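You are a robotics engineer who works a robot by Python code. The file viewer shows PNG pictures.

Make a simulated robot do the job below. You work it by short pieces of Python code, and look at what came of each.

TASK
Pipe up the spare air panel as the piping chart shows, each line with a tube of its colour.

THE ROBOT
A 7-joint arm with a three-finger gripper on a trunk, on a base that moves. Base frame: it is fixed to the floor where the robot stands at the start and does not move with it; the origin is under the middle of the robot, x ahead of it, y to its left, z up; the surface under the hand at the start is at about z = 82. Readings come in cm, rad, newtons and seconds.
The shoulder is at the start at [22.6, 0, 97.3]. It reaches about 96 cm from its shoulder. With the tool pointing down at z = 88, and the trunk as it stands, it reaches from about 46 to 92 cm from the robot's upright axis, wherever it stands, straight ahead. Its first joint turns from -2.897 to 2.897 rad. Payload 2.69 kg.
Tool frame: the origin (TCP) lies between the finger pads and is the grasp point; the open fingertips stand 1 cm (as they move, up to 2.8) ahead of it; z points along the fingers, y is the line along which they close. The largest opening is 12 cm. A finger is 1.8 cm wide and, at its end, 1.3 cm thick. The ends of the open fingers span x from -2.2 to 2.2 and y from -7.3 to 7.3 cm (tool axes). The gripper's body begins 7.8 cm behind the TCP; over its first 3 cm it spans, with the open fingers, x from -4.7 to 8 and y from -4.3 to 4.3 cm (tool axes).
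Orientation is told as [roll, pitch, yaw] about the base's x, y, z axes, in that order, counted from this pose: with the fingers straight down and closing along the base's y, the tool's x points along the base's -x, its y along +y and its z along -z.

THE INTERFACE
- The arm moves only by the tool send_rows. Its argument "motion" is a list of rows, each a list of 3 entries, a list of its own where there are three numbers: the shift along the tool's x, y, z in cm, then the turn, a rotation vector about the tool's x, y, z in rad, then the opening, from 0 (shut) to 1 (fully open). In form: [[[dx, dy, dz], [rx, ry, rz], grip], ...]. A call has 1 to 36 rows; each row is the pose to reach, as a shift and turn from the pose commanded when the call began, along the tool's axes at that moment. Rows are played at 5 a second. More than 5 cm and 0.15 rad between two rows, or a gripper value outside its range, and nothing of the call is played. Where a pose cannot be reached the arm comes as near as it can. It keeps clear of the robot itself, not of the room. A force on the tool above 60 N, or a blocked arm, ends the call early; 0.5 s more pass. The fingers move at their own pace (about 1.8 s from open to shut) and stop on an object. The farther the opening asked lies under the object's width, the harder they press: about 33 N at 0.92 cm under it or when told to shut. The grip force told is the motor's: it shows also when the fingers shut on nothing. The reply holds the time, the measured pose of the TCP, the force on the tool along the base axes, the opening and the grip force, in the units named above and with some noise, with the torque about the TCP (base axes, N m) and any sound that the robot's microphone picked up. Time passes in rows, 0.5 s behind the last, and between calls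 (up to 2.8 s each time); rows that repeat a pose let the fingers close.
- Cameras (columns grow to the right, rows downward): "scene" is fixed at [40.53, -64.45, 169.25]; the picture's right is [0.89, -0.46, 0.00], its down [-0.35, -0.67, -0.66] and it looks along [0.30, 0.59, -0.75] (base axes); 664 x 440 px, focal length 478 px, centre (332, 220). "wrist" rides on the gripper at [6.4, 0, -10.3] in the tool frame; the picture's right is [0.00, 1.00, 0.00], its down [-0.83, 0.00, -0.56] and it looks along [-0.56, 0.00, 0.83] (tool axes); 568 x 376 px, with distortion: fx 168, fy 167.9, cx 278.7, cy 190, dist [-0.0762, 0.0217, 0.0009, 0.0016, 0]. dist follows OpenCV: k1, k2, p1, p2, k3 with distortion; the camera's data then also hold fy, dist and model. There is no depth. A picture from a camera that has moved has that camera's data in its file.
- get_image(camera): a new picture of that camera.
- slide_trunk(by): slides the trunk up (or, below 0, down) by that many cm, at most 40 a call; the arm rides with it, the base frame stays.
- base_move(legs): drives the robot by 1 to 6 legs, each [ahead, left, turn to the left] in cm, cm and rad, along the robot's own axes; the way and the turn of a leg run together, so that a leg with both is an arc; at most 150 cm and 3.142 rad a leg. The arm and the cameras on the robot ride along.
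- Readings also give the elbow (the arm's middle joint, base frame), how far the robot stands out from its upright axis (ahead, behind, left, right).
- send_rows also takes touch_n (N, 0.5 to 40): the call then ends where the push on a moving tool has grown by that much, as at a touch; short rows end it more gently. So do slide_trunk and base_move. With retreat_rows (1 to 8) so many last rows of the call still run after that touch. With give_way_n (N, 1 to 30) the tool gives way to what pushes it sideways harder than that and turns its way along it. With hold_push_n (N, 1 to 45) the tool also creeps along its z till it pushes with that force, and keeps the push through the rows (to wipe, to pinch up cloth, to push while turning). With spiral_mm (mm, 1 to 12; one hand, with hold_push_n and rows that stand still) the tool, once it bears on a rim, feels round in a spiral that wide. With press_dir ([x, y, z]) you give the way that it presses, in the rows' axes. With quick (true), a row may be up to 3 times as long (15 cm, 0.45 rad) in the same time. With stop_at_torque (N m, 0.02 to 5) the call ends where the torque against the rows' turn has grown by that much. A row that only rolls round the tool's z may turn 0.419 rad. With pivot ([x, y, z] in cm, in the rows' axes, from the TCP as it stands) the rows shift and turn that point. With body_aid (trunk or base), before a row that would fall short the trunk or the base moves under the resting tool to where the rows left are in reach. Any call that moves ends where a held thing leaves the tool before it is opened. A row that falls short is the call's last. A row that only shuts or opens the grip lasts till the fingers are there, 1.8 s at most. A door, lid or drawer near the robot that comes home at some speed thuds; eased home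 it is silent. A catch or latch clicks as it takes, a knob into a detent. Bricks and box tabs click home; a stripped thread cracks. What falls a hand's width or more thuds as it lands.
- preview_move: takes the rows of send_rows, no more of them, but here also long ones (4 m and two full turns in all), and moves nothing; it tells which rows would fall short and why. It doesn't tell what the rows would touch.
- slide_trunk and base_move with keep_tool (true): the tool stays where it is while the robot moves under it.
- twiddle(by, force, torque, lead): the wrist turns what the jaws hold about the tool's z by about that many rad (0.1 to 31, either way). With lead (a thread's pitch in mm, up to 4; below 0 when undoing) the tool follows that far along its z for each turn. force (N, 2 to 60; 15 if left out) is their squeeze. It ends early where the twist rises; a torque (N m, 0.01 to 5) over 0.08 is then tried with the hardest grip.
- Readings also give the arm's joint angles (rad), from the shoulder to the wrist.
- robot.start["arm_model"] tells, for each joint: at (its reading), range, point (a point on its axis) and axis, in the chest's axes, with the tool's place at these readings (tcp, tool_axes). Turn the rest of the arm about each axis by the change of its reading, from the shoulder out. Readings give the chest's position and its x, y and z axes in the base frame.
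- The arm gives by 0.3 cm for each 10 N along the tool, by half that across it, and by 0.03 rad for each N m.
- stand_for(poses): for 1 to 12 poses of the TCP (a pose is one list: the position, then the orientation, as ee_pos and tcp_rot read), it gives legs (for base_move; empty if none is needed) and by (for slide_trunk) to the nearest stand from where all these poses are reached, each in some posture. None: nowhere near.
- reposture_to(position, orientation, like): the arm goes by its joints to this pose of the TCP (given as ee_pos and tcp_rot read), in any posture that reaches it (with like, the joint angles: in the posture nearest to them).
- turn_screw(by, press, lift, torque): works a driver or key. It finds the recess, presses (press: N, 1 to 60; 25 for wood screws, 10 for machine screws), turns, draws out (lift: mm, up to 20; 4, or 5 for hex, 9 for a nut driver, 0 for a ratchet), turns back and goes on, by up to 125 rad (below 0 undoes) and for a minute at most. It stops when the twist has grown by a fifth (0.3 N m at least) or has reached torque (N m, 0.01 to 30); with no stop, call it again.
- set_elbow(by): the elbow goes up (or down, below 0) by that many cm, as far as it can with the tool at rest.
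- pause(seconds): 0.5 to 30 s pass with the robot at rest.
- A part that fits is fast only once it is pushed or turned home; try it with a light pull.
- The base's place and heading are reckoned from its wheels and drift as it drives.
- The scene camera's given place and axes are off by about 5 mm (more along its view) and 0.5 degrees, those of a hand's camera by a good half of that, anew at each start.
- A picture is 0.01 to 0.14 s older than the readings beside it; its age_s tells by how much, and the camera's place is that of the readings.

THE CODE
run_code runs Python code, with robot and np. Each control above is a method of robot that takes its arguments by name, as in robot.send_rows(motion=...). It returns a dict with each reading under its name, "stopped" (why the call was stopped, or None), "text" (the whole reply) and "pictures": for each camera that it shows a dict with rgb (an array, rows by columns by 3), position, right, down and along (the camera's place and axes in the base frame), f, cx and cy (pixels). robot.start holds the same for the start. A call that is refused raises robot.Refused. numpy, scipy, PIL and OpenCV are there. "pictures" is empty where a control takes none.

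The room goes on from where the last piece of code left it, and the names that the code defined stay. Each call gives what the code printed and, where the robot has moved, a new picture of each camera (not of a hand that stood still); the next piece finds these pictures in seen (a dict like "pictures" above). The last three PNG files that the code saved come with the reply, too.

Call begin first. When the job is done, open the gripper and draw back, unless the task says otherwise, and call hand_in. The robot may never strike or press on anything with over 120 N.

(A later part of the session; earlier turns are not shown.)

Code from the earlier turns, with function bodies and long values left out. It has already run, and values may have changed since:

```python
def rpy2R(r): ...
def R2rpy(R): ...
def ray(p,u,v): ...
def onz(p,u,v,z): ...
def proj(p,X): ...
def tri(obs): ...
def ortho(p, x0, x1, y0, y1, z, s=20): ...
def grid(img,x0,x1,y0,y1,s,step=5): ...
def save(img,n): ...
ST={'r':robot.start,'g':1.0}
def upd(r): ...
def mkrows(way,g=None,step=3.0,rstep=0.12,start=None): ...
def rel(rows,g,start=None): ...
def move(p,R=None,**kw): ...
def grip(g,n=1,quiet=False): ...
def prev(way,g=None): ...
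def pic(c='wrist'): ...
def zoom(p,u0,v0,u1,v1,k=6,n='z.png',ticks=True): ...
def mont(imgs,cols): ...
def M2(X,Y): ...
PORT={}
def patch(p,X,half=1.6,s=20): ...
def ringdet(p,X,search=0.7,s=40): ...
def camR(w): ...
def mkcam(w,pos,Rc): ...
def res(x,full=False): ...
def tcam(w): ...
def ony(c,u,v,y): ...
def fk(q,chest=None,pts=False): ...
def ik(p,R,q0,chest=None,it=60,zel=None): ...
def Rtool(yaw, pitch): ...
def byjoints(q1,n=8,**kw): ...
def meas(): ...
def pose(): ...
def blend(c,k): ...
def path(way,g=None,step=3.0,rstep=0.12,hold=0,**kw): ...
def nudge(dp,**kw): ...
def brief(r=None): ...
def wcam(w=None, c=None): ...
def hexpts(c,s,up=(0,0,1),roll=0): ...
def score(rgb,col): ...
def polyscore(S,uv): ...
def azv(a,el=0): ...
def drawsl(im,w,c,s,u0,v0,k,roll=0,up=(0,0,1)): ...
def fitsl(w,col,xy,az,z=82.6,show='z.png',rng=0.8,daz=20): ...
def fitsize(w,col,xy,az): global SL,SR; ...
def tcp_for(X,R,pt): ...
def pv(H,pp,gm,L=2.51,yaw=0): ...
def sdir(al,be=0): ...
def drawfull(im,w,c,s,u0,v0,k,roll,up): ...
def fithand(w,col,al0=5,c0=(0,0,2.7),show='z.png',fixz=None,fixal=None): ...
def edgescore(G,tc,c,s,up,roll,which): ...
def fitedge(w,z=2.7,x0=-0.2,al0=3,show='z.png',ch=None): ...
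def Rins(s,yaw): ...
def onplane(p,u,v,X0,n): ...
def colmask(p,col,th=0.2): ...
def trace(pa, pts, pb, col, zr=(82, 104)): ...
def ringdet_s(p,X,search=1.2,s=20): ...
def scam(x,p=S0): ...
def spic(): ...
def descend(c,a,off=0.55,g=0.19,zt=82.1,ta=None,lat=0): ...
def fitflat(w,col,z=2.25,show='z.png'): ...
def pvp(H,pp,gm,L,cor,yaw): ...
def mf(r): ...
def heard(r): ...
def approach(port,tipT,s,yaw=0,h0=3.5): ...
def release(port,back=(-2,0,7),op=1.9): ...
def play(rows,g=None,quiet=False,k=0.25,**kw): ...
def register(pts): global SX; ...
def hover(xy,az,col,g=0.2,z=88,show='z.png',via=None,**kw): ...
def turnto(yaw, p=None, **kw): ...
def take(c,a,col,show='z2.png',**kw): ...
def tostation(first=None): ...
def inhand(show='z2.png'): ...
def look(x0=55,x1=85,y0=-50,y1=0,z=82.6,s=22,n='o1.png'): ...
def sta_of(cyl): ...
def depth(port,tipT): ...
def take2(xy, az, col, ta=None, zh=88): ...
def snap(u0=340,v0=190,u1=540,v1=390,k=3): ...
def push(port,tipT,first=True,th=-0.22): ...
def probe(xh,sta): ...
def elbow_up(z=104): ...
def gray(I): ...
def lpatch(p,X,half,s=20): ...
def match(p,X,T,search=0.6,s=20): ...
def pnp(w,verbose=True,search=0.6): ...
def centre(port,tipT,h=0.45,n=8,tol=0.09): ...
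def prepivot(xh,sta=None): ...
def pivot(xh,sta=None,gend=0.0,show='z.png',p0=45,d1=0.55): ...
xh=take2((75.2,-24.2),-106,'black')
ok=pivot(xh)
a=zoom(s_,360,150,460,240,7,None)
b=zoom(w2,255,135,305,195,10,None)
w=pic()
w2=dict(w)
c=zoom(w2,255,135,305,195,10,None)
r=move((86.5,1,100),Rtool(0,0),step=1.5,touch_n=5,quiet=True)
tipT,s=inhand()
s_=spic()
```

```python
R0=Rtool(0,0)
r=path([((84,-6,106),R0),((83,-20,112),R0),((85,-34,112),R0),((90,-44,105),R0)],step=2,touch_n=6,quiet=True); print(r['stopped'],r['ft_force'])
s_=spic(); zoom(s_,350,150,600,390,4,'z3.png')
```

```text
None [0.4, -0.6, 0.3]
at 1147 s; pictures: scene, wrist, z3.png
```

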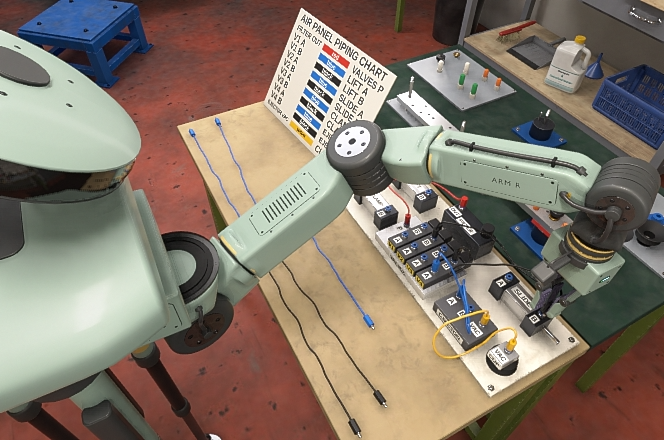

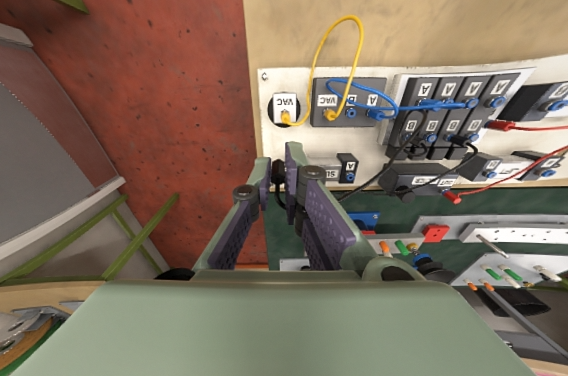

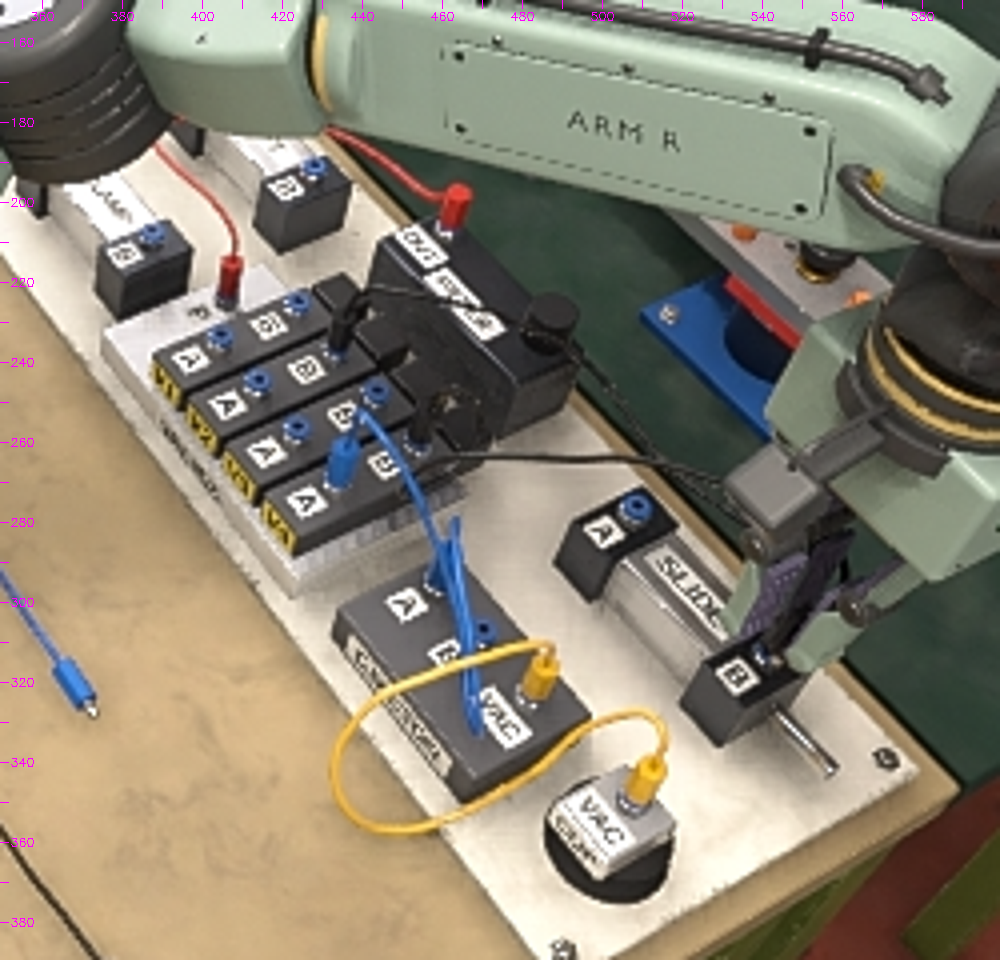

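```python
def gam(w,g=0.6):
    w2=dict(w); w2['rgb']=np.clip((w['rgb']/255.)**g*255,0,255).astype(np.uint8); return w2
w=pic(); zoom(gam(w),340,90,480,210,7,'z.png')
s_=spic(); zoom(gam(s_),420,210,510,290,10,'z3.png')
```

```text
at 1147 s; pictures: z.png, z3.png
```

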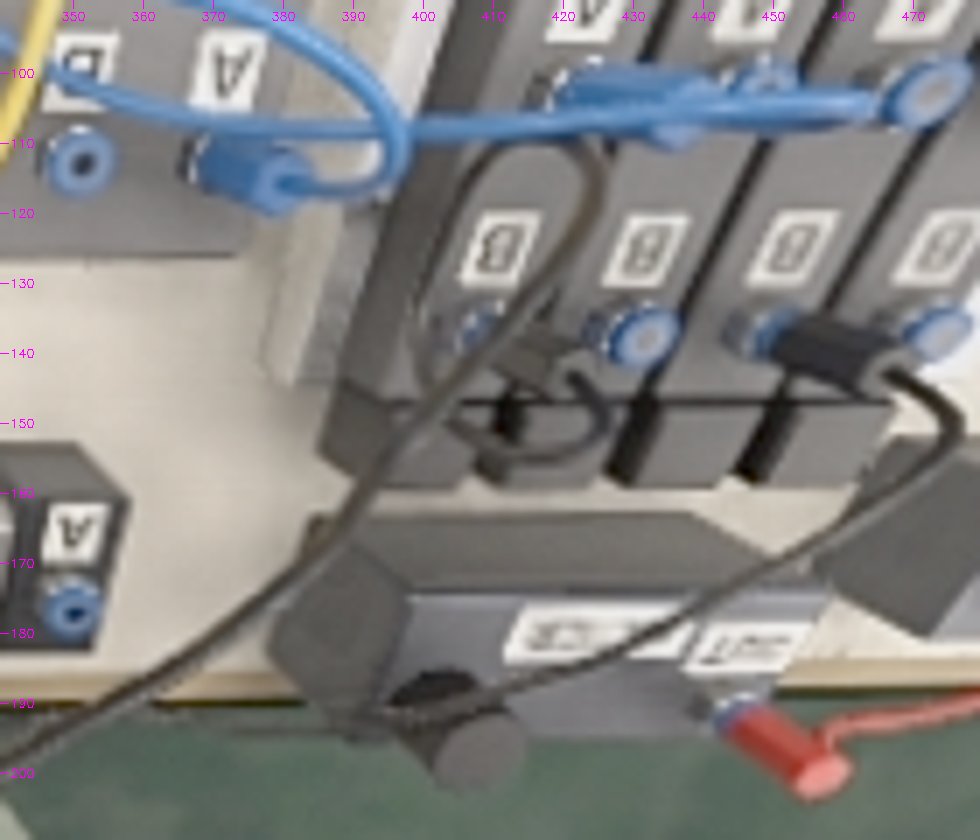

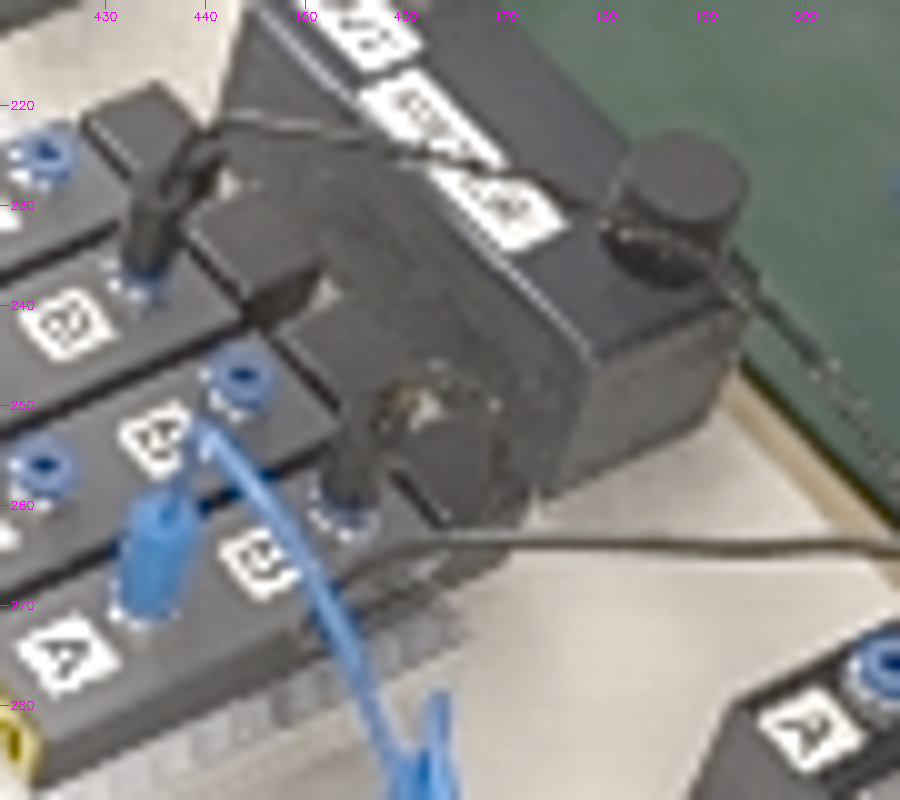

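```python
port='EJ B'
w=wcam(); c,s=fitedge(w,z=2.55,x0=-0.25,al0=0,show='z2.png'); tipT=c+2.2*s
R=Rins(s,0)
r=path([(tcp_for(PORT[port]+[4.5,-6,7],R,tipT),R),(tcp_for(PORT[port]+[4,0,4],R,tipT),R),(tcp_for(PORT[port]+[3.5,0,1.2],R,tipT),R)],step=1.2,touch_n=4,quiet=True); print(r['stopped'],r['ft_force'])
s_=spic(); zoom(s_,380,190,580,390,5,'z3.png')
w=pic(); zoom(w,180,40,380,240,5,'z.png')
```

```text
hand c [-0.37 -0.03  2.55] al 1.5 tip [-0.32 -0.03  4.75] score 527.5
None [-0.4, -0.3, -0.5]
at 1154 s; pictures: scene, wrist, z2.png, z3.png, z.png
```

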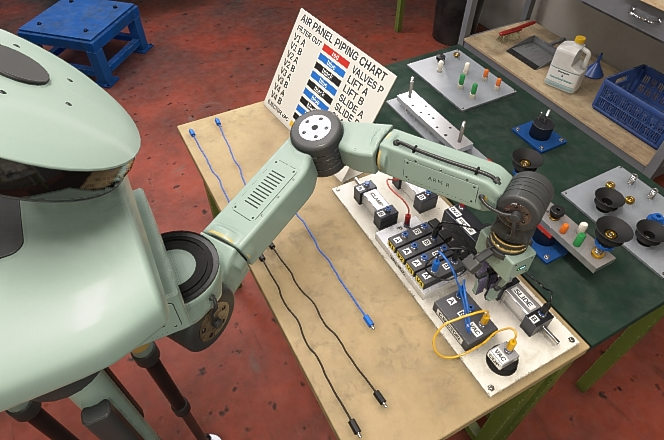

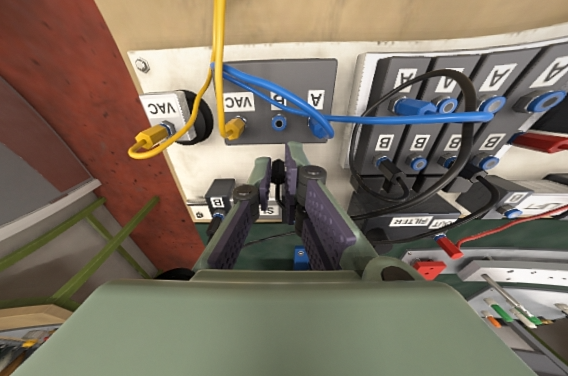

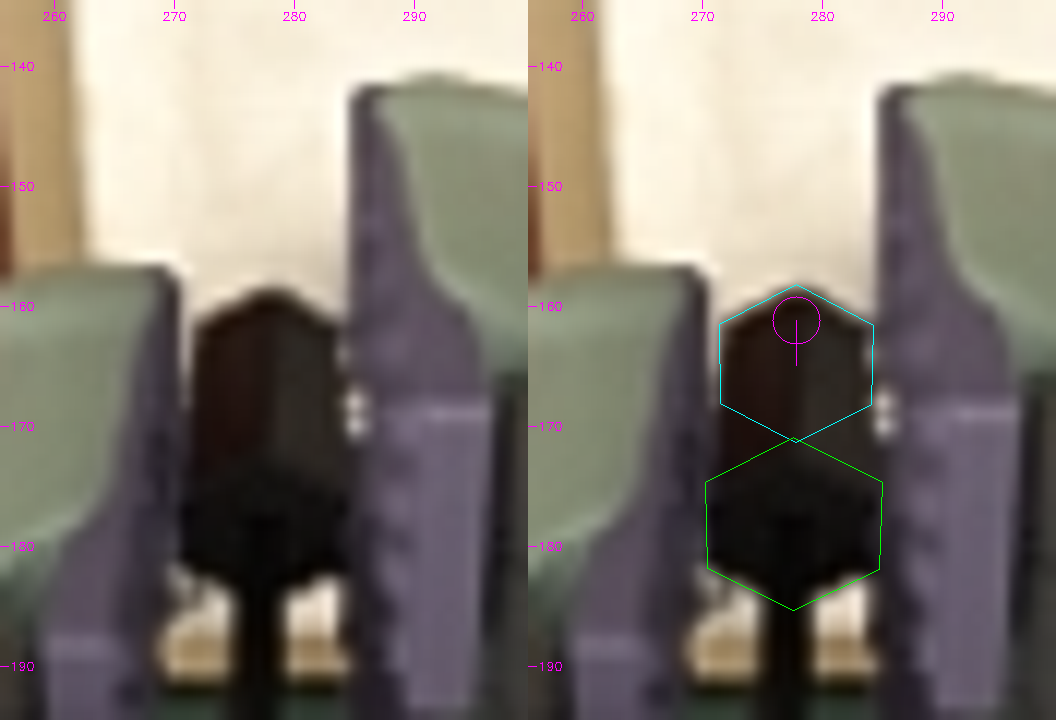

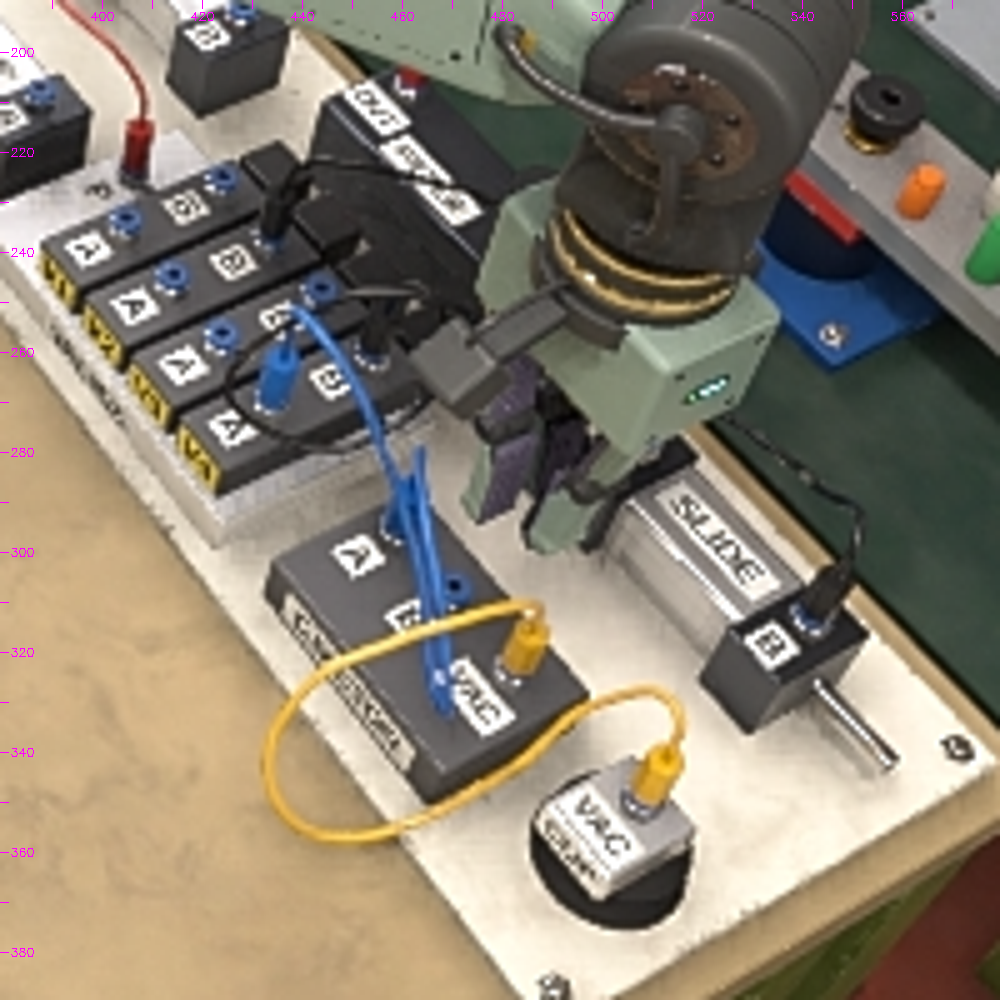

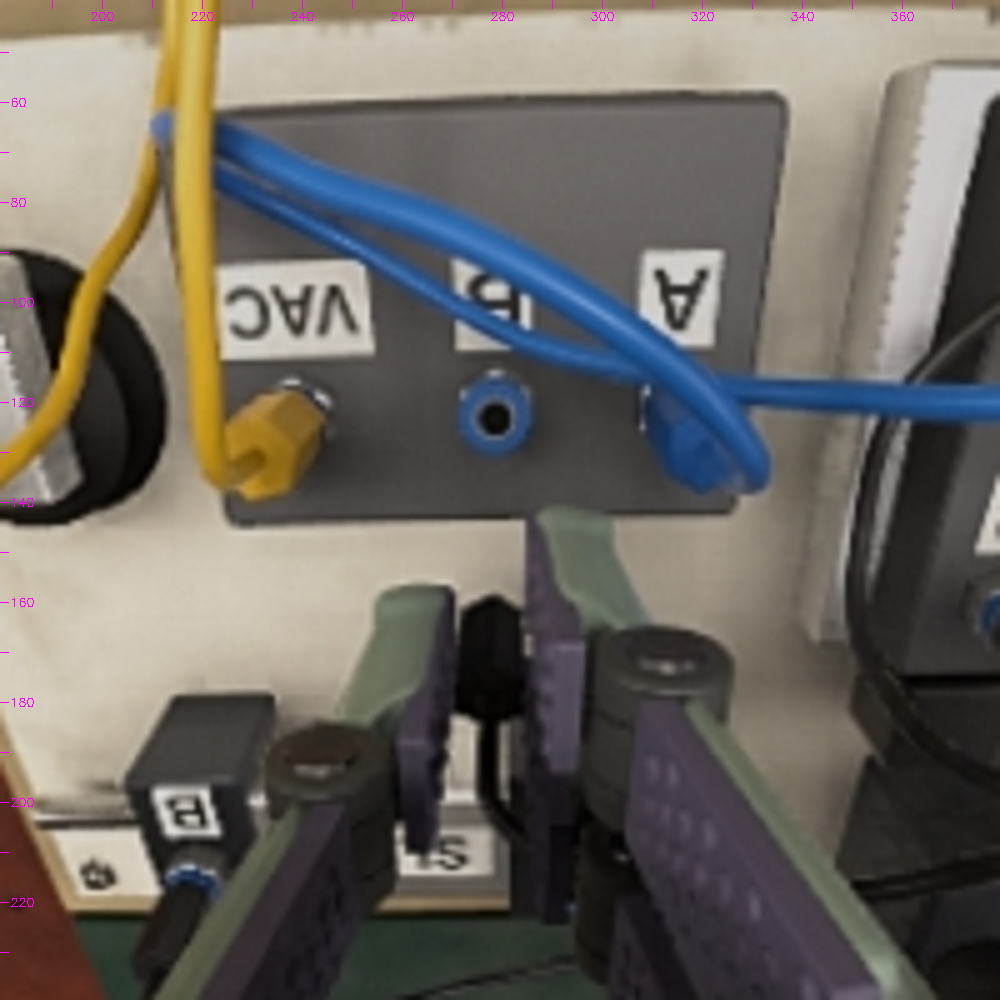

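```python
w=wcam(); zoom(gam(w),330,50,510,240,5,'z.png')
s_=spic(); zoom(gam(s_),410,220,510,300,10,'z3.png')
```

```text
at 1154 s; pictures: z.png, z3.png
```

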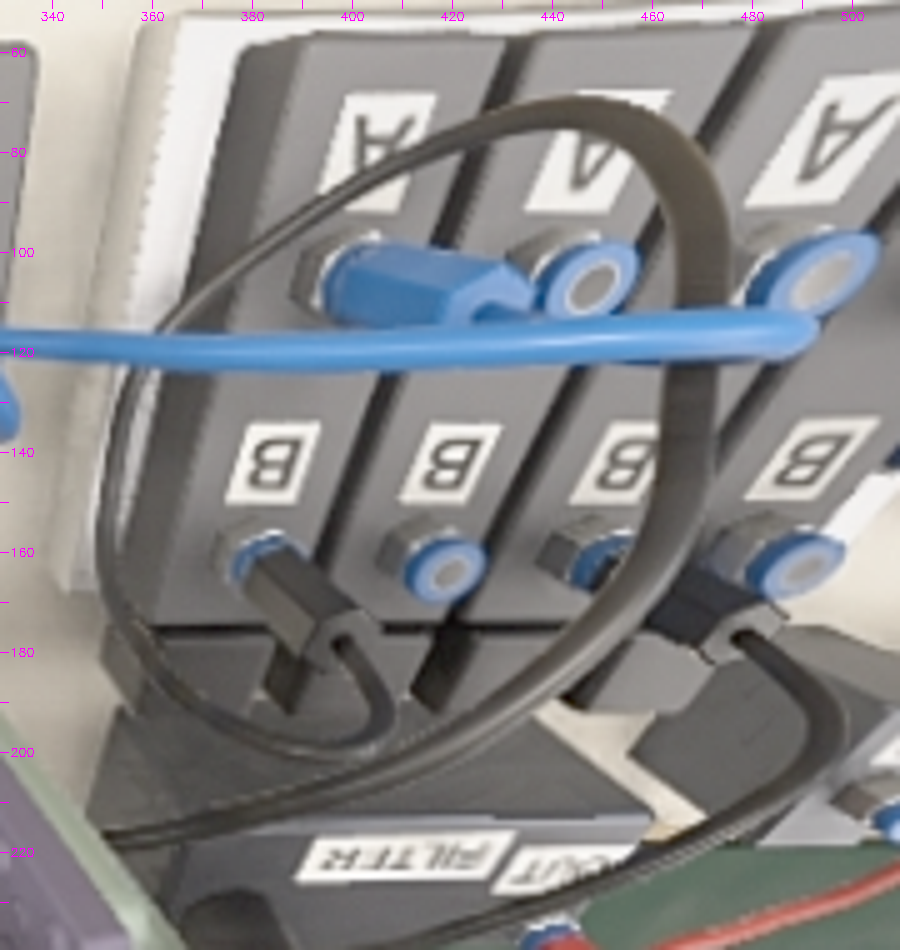

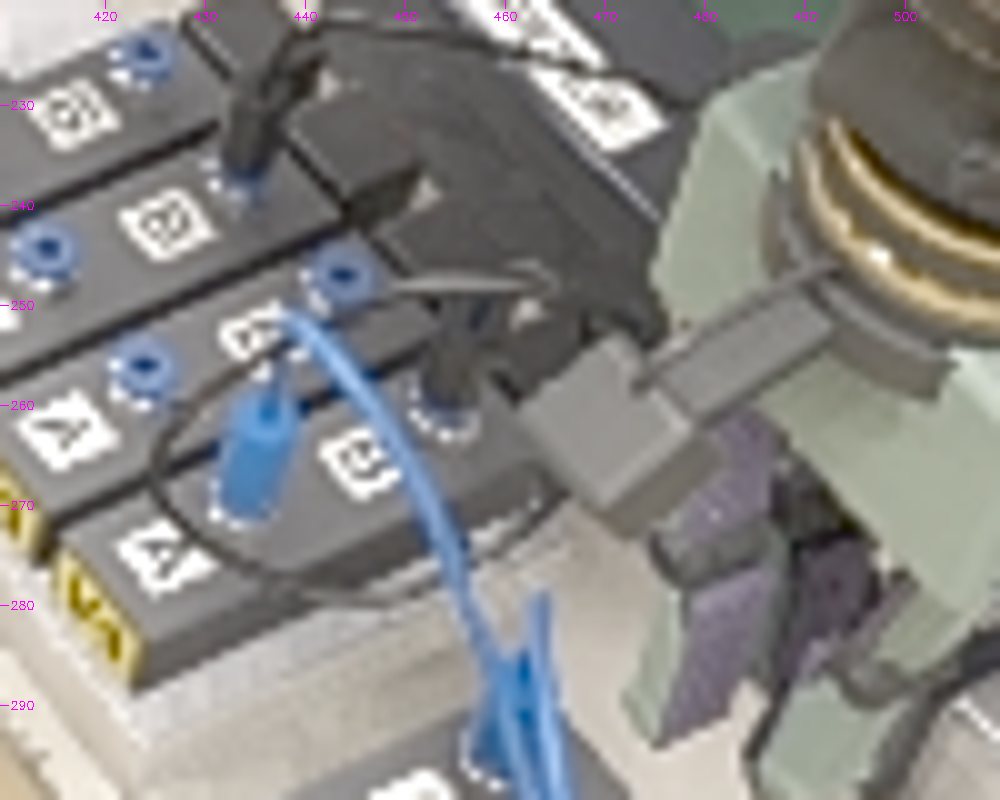

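```python
r=path([(tcp_for(PORT[port]+[0,0,1.0],R,tipT),R)],step=0.5,touch_n=4,quiet=True); print(r['stopped'],r['ft_force'])
okc=centre(port,tipT); print(okc,ST['r']['ft_force'])
w=pic(); zoom(w,210,80,350,220,7,'z.png')
s_=spic(); zoom(s_,400,220,560,380,6,'z3.png')
```

```text
None [0.3, 0.0, -0.6]
pnp rings 3 labels 6 dp [ 0.02  0.01 -0.13] dr [ 0.0009  0.0112 -0.0007] res 0.12
  tip-port [-0.03 -0.11  1.02]
  tip-port [ 0.03 -0.04  0.6 ]
True [0.7, 0.5, 0.0]
at 1157 s; pictures: scene, wrist, z.png, z3.png
```

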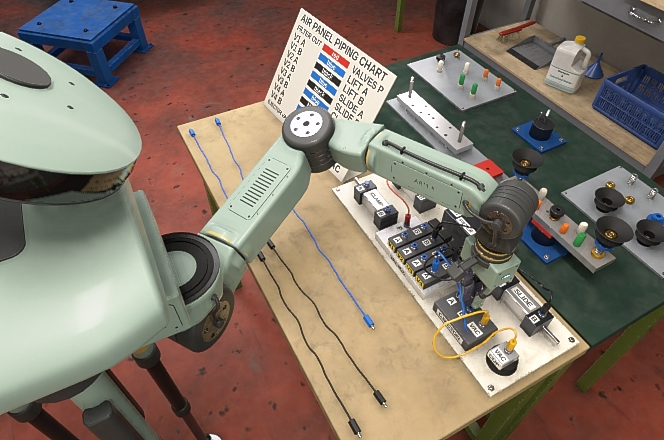

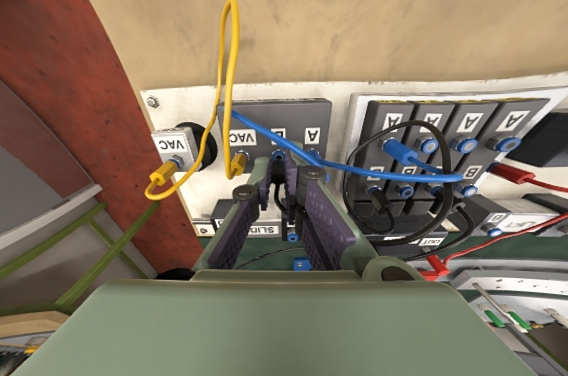

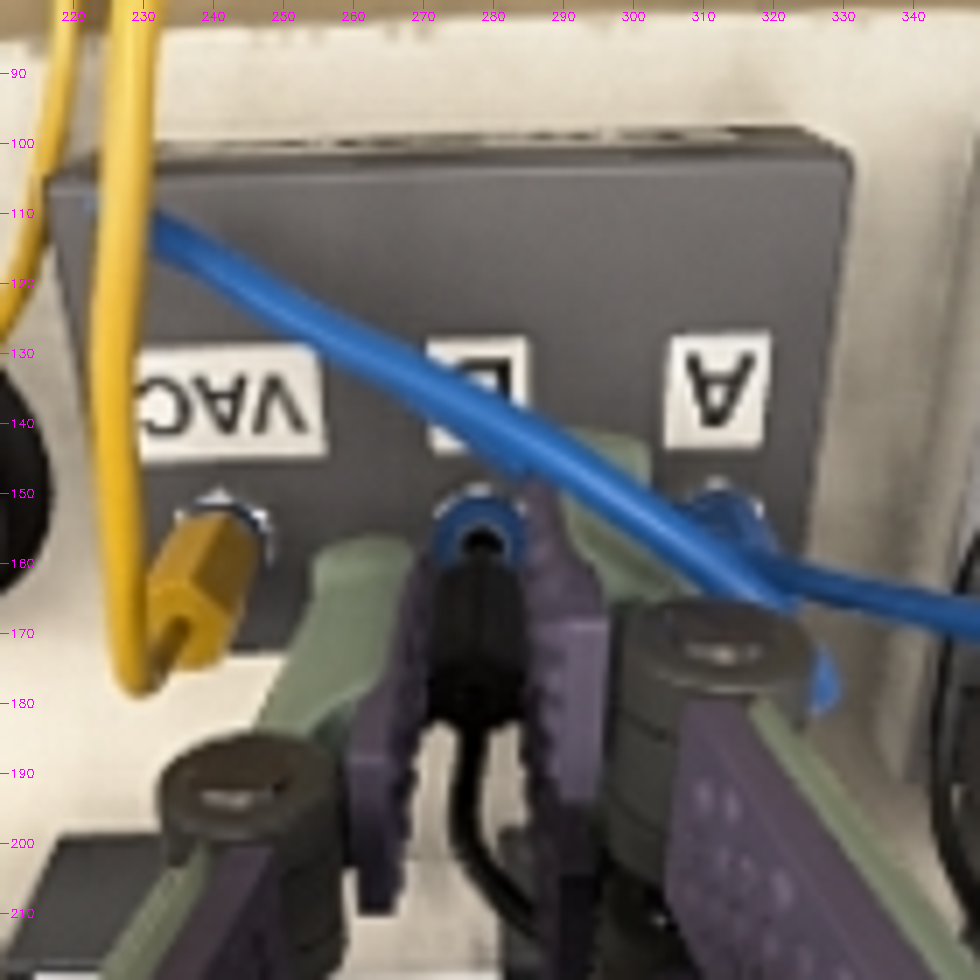

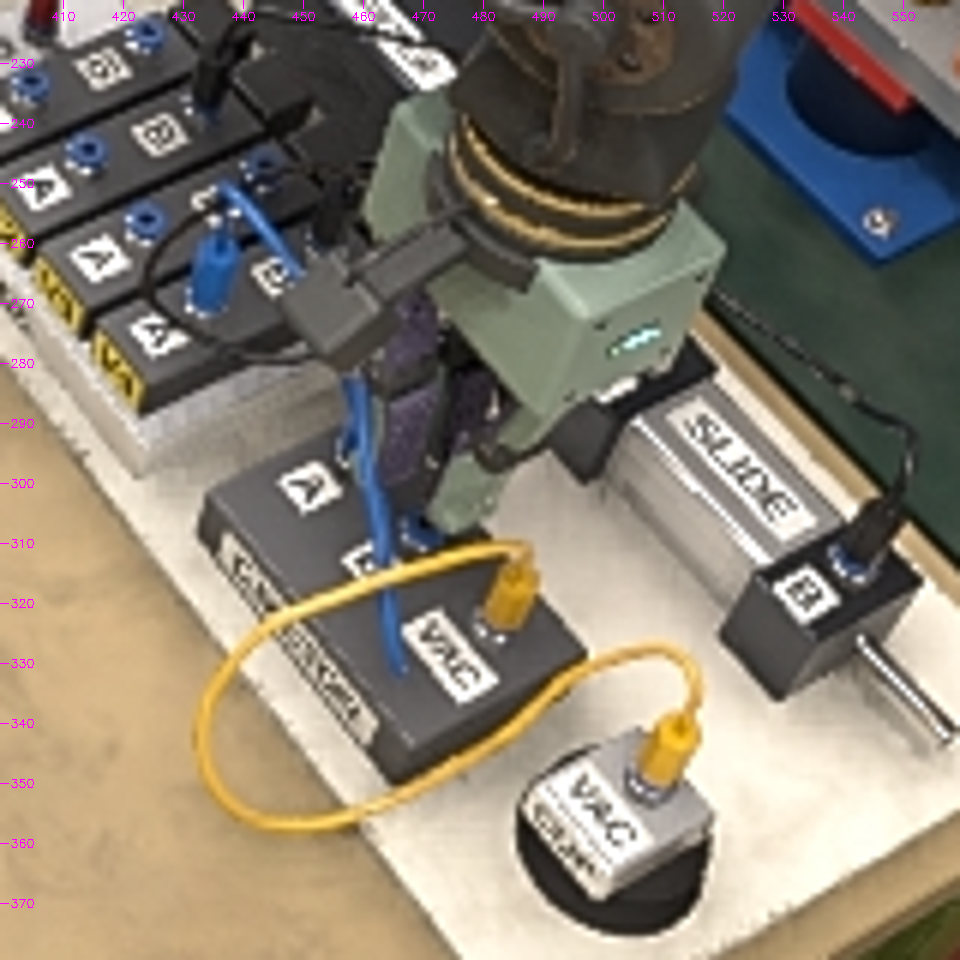

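```python
ok=push(port,tipT); print(ok)
w=pic(); zoom(w,210,80,350,220,7,'z.png')
```

```text
first resistance [-0.07 -0.04  0.31] [0.8, -0.8, -0.1] []
False
at 1158 s; pictures: scene, wrist, z.png
```

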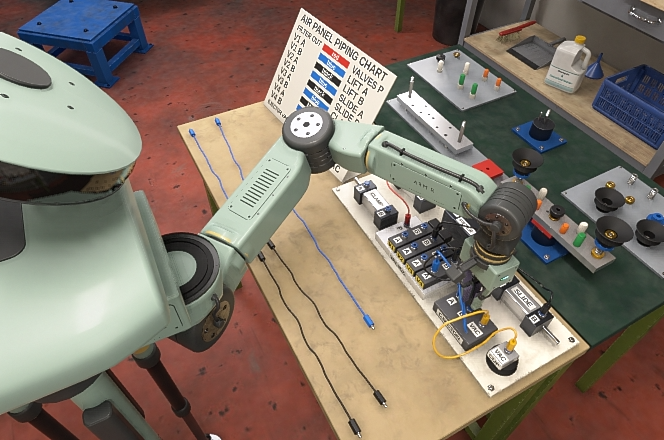

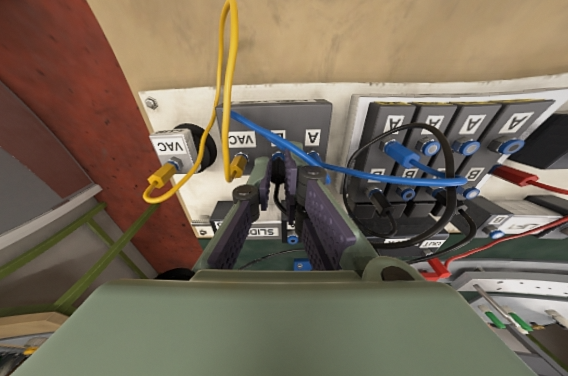

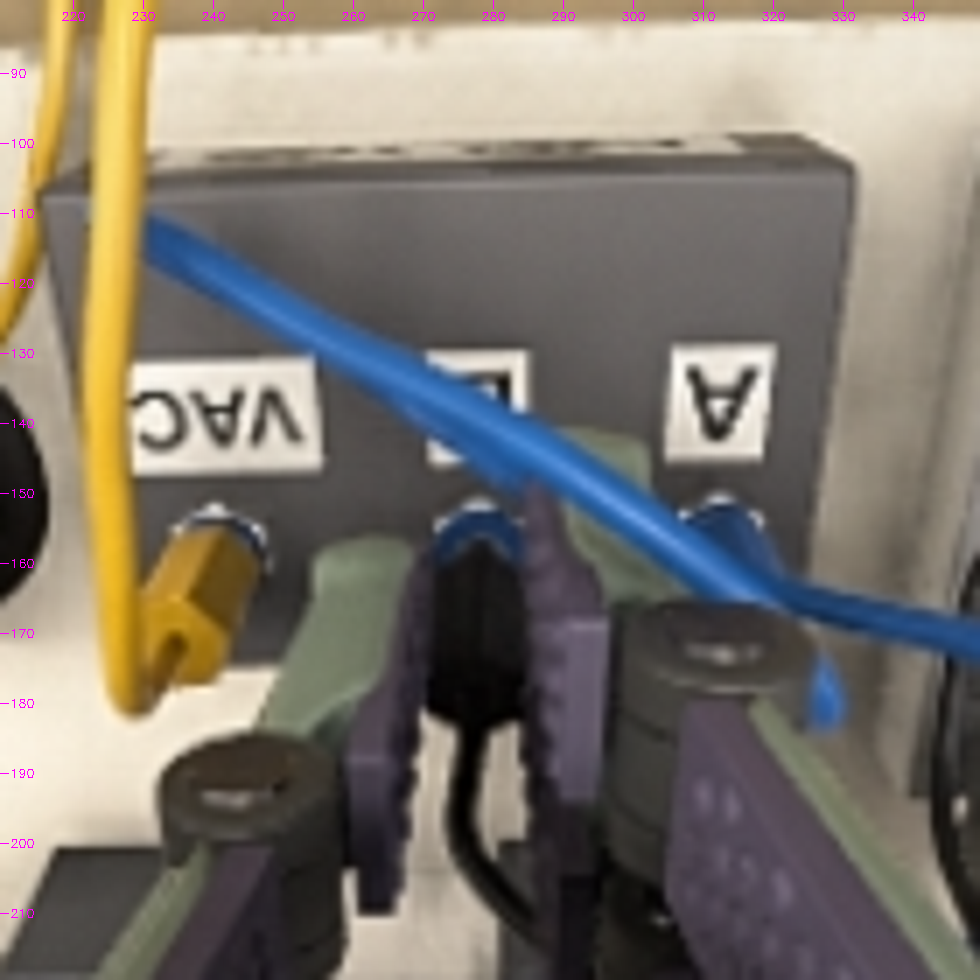

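```python
for i in range(6):
    r=nudge((0,0,-0.13),step=0.07,hold=2,quiet=True); F=mf(r); e=depth(port,tipT); print(F,e,r['ft_torque'] if 'ft_torque' in r else '',heard(r))
    if np.linalg.norm(F)>6: break
w=pic(); zoom(w,210,80,350,220,7,'z.png')
```

```text
[0.08 0.28 4.55] [-0.07 -0.04  0.31]  []
[0.18 0.58 5.93] [-0.07 -0.04  0.27]  []
[0.33 0.9  5.77] [-0.07 -0.04  0.27]  []
[1.02 0.92 8.47] [-0.07 -0.04  0.21]  []
at 1162 s; pictures: scene, wrist, z.png
```

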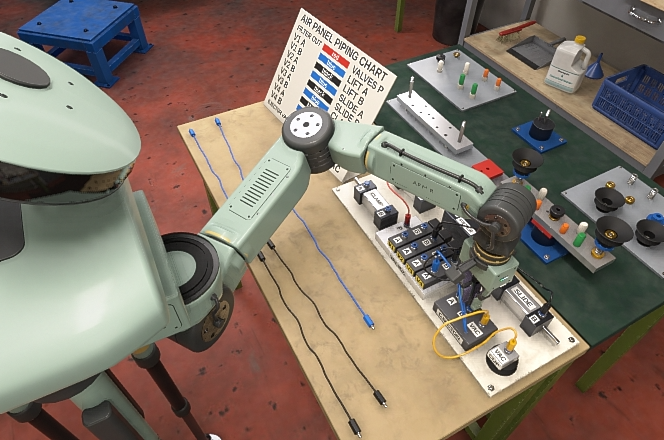

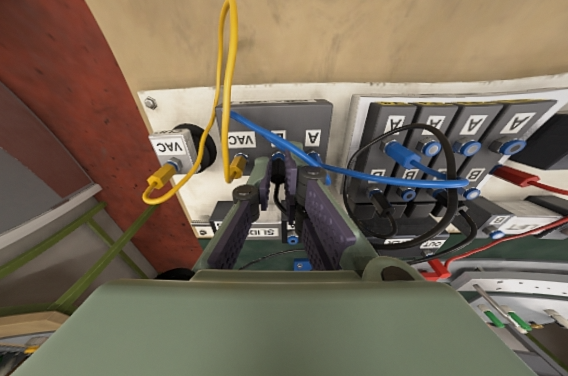

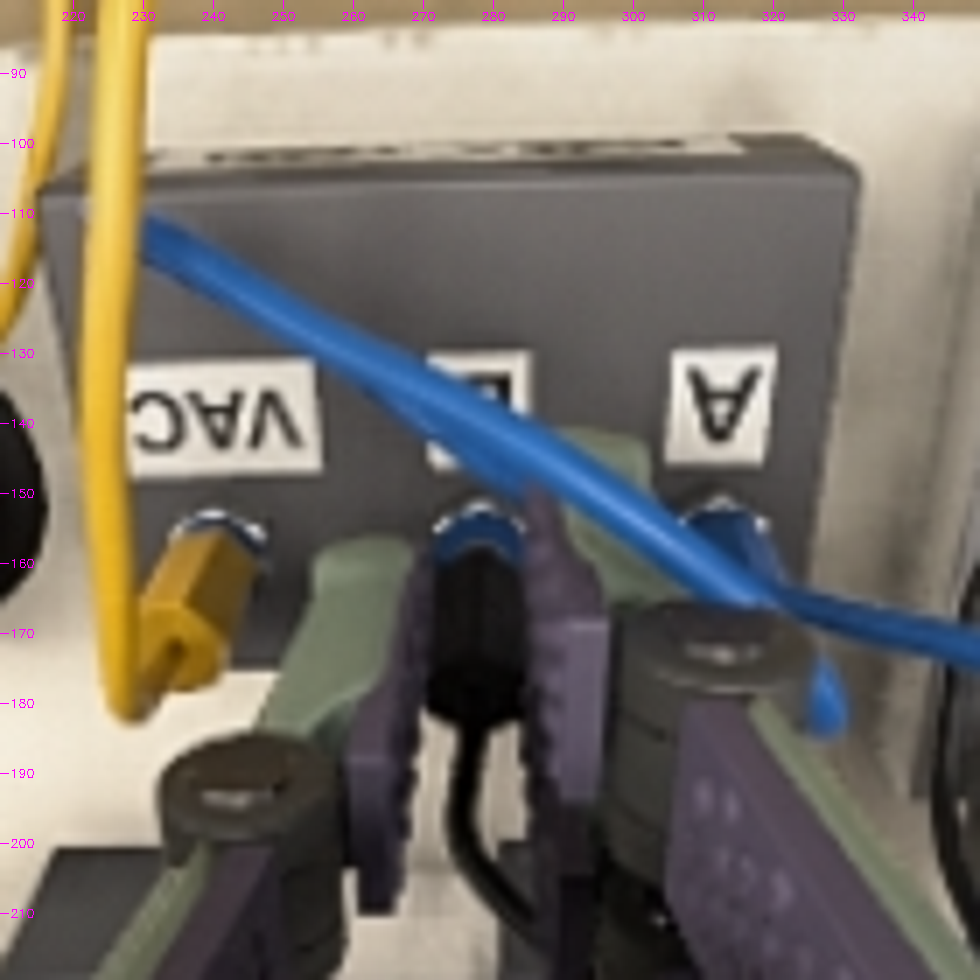

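```python
print(brief())
Ts=[]
for i in range(4):
    r=robot.pause(seconds=0.5); Ts.append(r['torque'] if 'torque' in r else None)
print([k for k in r.keys()]); print(r['text'][:600])
r=nudge((0,0,0.9),step=0.2,hold=2,quiet=True); print(brief())
w=wcam()
for z in (2.45,2.65,2.85,3.05):
    c,s=fitedge(w,z=z,x0=-0.3-(z-2.45)*0.49,al0=0,show=None)
```

```text
t 1161.9 pos [87.48, -32.34, 92.28] rot [0.0, -0.027, -0.002] F [-0.4, 0.3, 8.5] T [0.05, -0.05, 0.0] open 1.25 gf 32.9 q [-0.62, 1.84, 1.48, 1.74, -1.83, -1.6, -1.14]
   > mean force: [1.02, 0.92, 8.47]
None
['stopped', 'text', 'time', 'ee_pos', 'tcp_rot', 'ft_force', 'mean force', 'torque', 'opening', 'grasp_force', 'joint angles', 'elbow', 'trunk travel left (down, up)', 'robot x, y, heading', 'stands out', 'chest position', 'chest axes', 'pictures']
time: 1164.0
ee_pos: [87.48, -32.34, 92.28]
tcp_rot: [0.0, -0.027, -0.002]
ft_force: [0.2, 0.5, 8.1]
mean force: [0.47, 0.53, 7.92]
torque: [0.08, -0.08, 0.0]
opening: 1.25
grasp_force: 32.8
joint angles: [-0.625, 1.845, 1.482, 1.744, -1.829, -1.599, -1.138]
elbow: [68.99, -1.18, 113.27]
trunk travel left (down, up): [-61.0, 0.3]
robot x, y, heading: [15.84, -18.58, 0.002]
stands out: [75.9, 30.6, 30.6, 30.6]
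chest position: [28.44, -18.45, 103.36]
chest axes: [[1.0, -0.0036, 0.0006], [0.0036, 1.0, -0.0002], [-0.0006, 0.0002, 1.0]]
t 1165.4 pos [87.56, -32.43, 92.62] rot [0.003, -0.023, 0.0] F [-0.4, 0.0, -0.3] T [-0.01, 0.01, 0.02] open 1.25 gf 32.6 q [-0.62, 1.85, 1.47, 1.74, -1.84, -1.61, -1.13]
   > mean force: [0.21, -0.13, 0.08]
None
hand c [-0.16 -0.03  2.45] al 11.4 tip [ 0.28 -0.03  4.61] score 268.6
hand c [-0.26 -0.03  2.65] al 13.3 tip [ 0.24 -0.03  4.79] score 271.1
hand c [-0.37 -0.03  2.85] al 15.4 tip [ 0.22 -0.03  4.97] score 272.8
hand c [-0.61 -0.03  3.05] al 5.4 tip [-0.4  -0.03  5.24] score 255.2
at 1165 s; pictures: scene, wrist
```

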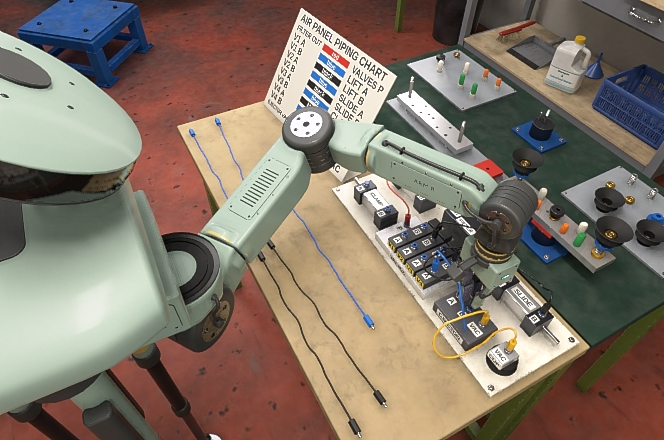

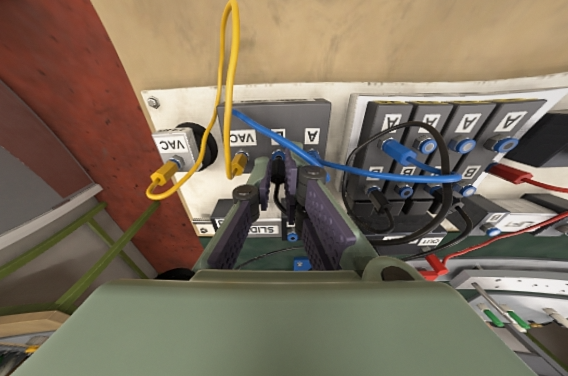

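```python
tipT=np.array([-0.47,-0.03,5.04])
okc=centre(port,tipT,h=0.35,tol=0.07); print(okc)
w=pic(); zoom(gam(w),250,130,310,190,12,'z.png')
if okc:
    ok=push(port,tipT); print(ok)
```

```text
pnp rings 3 labels 7 dp [ 0.   -0.01 -0.  ] dr [-0.0002  0.011  -0.0017] res 0.19
  tip-port [ 0.12 -0.04  0.42]
  tip-port [ 0.02 -0.02  0.34]
True
  first resistance [ 0.03 -0.03  0.01] [0.4, -0.1, -0.2] []
False
at 1168 s; pictures: scene, wrist, z.png
```

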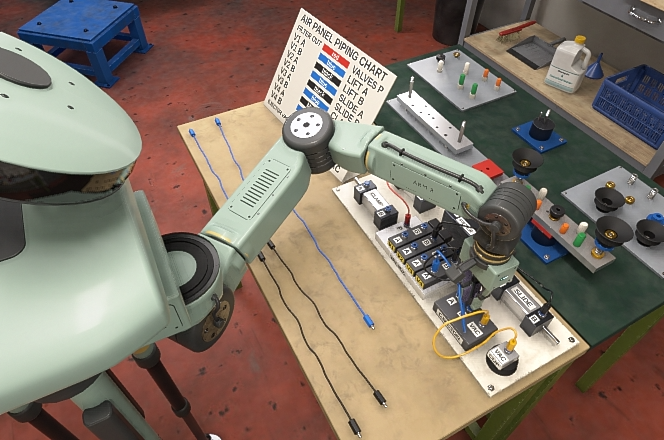

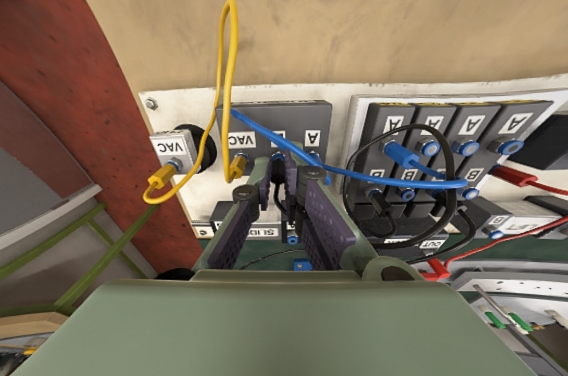

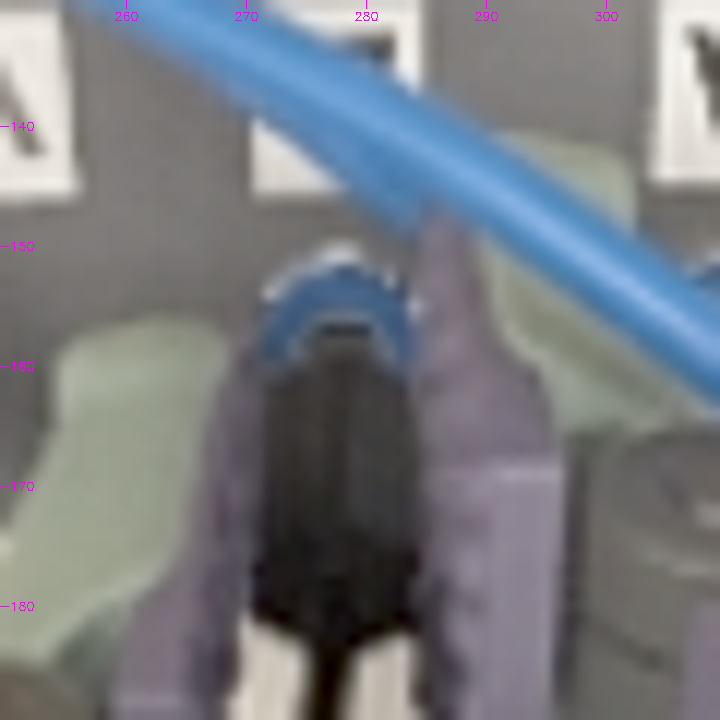

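```python
nudge((0,0,0.5),step=0.2,quiet=True)
nudge((-0.22,0,0),step=0.1,hold=2,quiet=True)
w=pic(); p,R1=pnp(w,True); print((p+R1@tipT-PORT[port]).round(2)); a=zoom(gam(w),250,130,310,190,10,None)
r=nudge((0,0,-1.4),step=0.1,touch_n=4,quiet=2); print(depth(port,tipT),r['ft_force'],heard(r))
r=nudge((0,0,-0.15),step=0.1,hold=4,quiet=True); print(depth(port,tipT),mf(r),r['torque'])
w=pic(); b=zoom(gam(w),250,130,310,190,10,None); save(np.hstack([a,b]),'z.png')
```

```text
pnp rings 3 labels 6 dp [ 0.13 -0.06 -0.01] dr [-0.0017  0.0109 -0.0031] res 0.16
[-0.11 -0.07  0.53]
[-0.07 -0.04  0.14] [1.4, 0.6, 1.1] []
[-0.08 -0.05  0.14] [1.28 1.4  2.65] [0.1, -0.09, 0.01]
at 1173 s; pictures: scene, wrist, z.png
```

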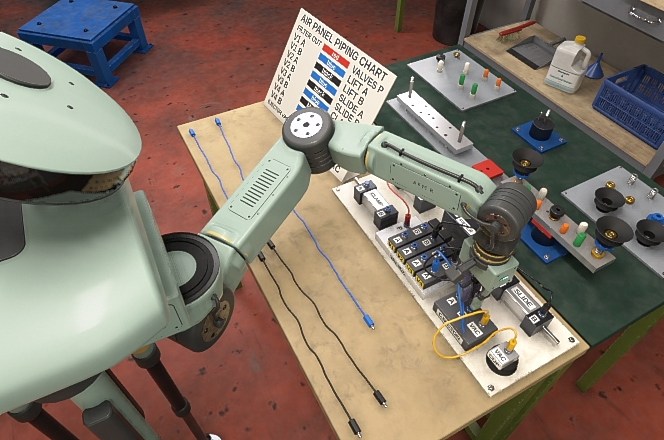

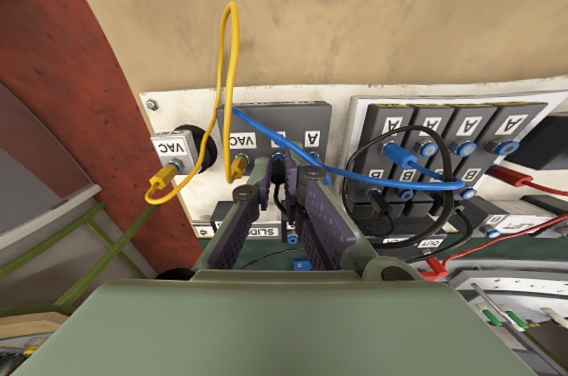

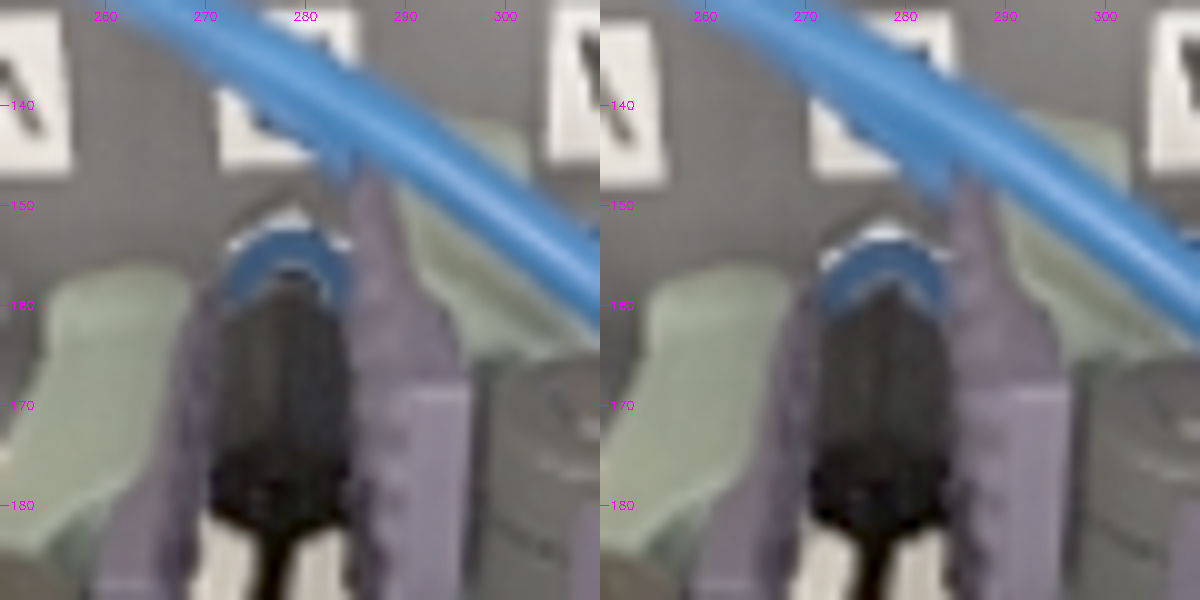

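```python
nudge((0,0,0.3),step=0.2,quiet=True)
nudge((0.17,0.06,0),step=0.1,hold=2,quiet=True)
r=nudge((0,0,-1.2),step=0.1,touch_n=4,quiet=2); print(depth(port,tipT),r['ft_force'],heard(r))
for i in range(7):
    r=nudge((0,0,-0.2),step=0.1,hold=2,quiet=True); F=mf(r); e=depth(port,tipT); h=heard(r); print(F,e,r['torque'],h)
    if F[2]>15 or h or np.hypot(*F[:2])>6: break
w=pic(); zoom(gam(w),250,130,310,190,10,'z.png')
```

```text
[-0.06 -0.04  0.05] [-0.5, -0.5, 0.3] []
[-0.65 -2.67  2.38] [-0.06 -0.03  0.05] [-0.09, 0.04, -0.03] []
[-1.32 -2.63  5.09] [-0.07 -0.03 -0.02] [-0.12, 0.07, -0.01] []
[-1.12 -2.64  8.05] [-0.07 -0.03 -0.09] [-0.15, -0.01, -0.03] []
[-1.45 -2.22 11.14] [-0.07 -0.03 -0.2 ] [-0.13, -0.01, 0.03] []
[-2.8  -1.71 10.15] [-0.07 -0.02 -0.42] [-0.13, 0.04, -0.04] []
    ['heard: snap']
[-3.62 -1.48 10.53] [-0.08 -0.03 -0.57] [-0.01, 0.09, 0.0] ['heard: snap']
at 1183 s; pictures: scene, wrist, z.png
```

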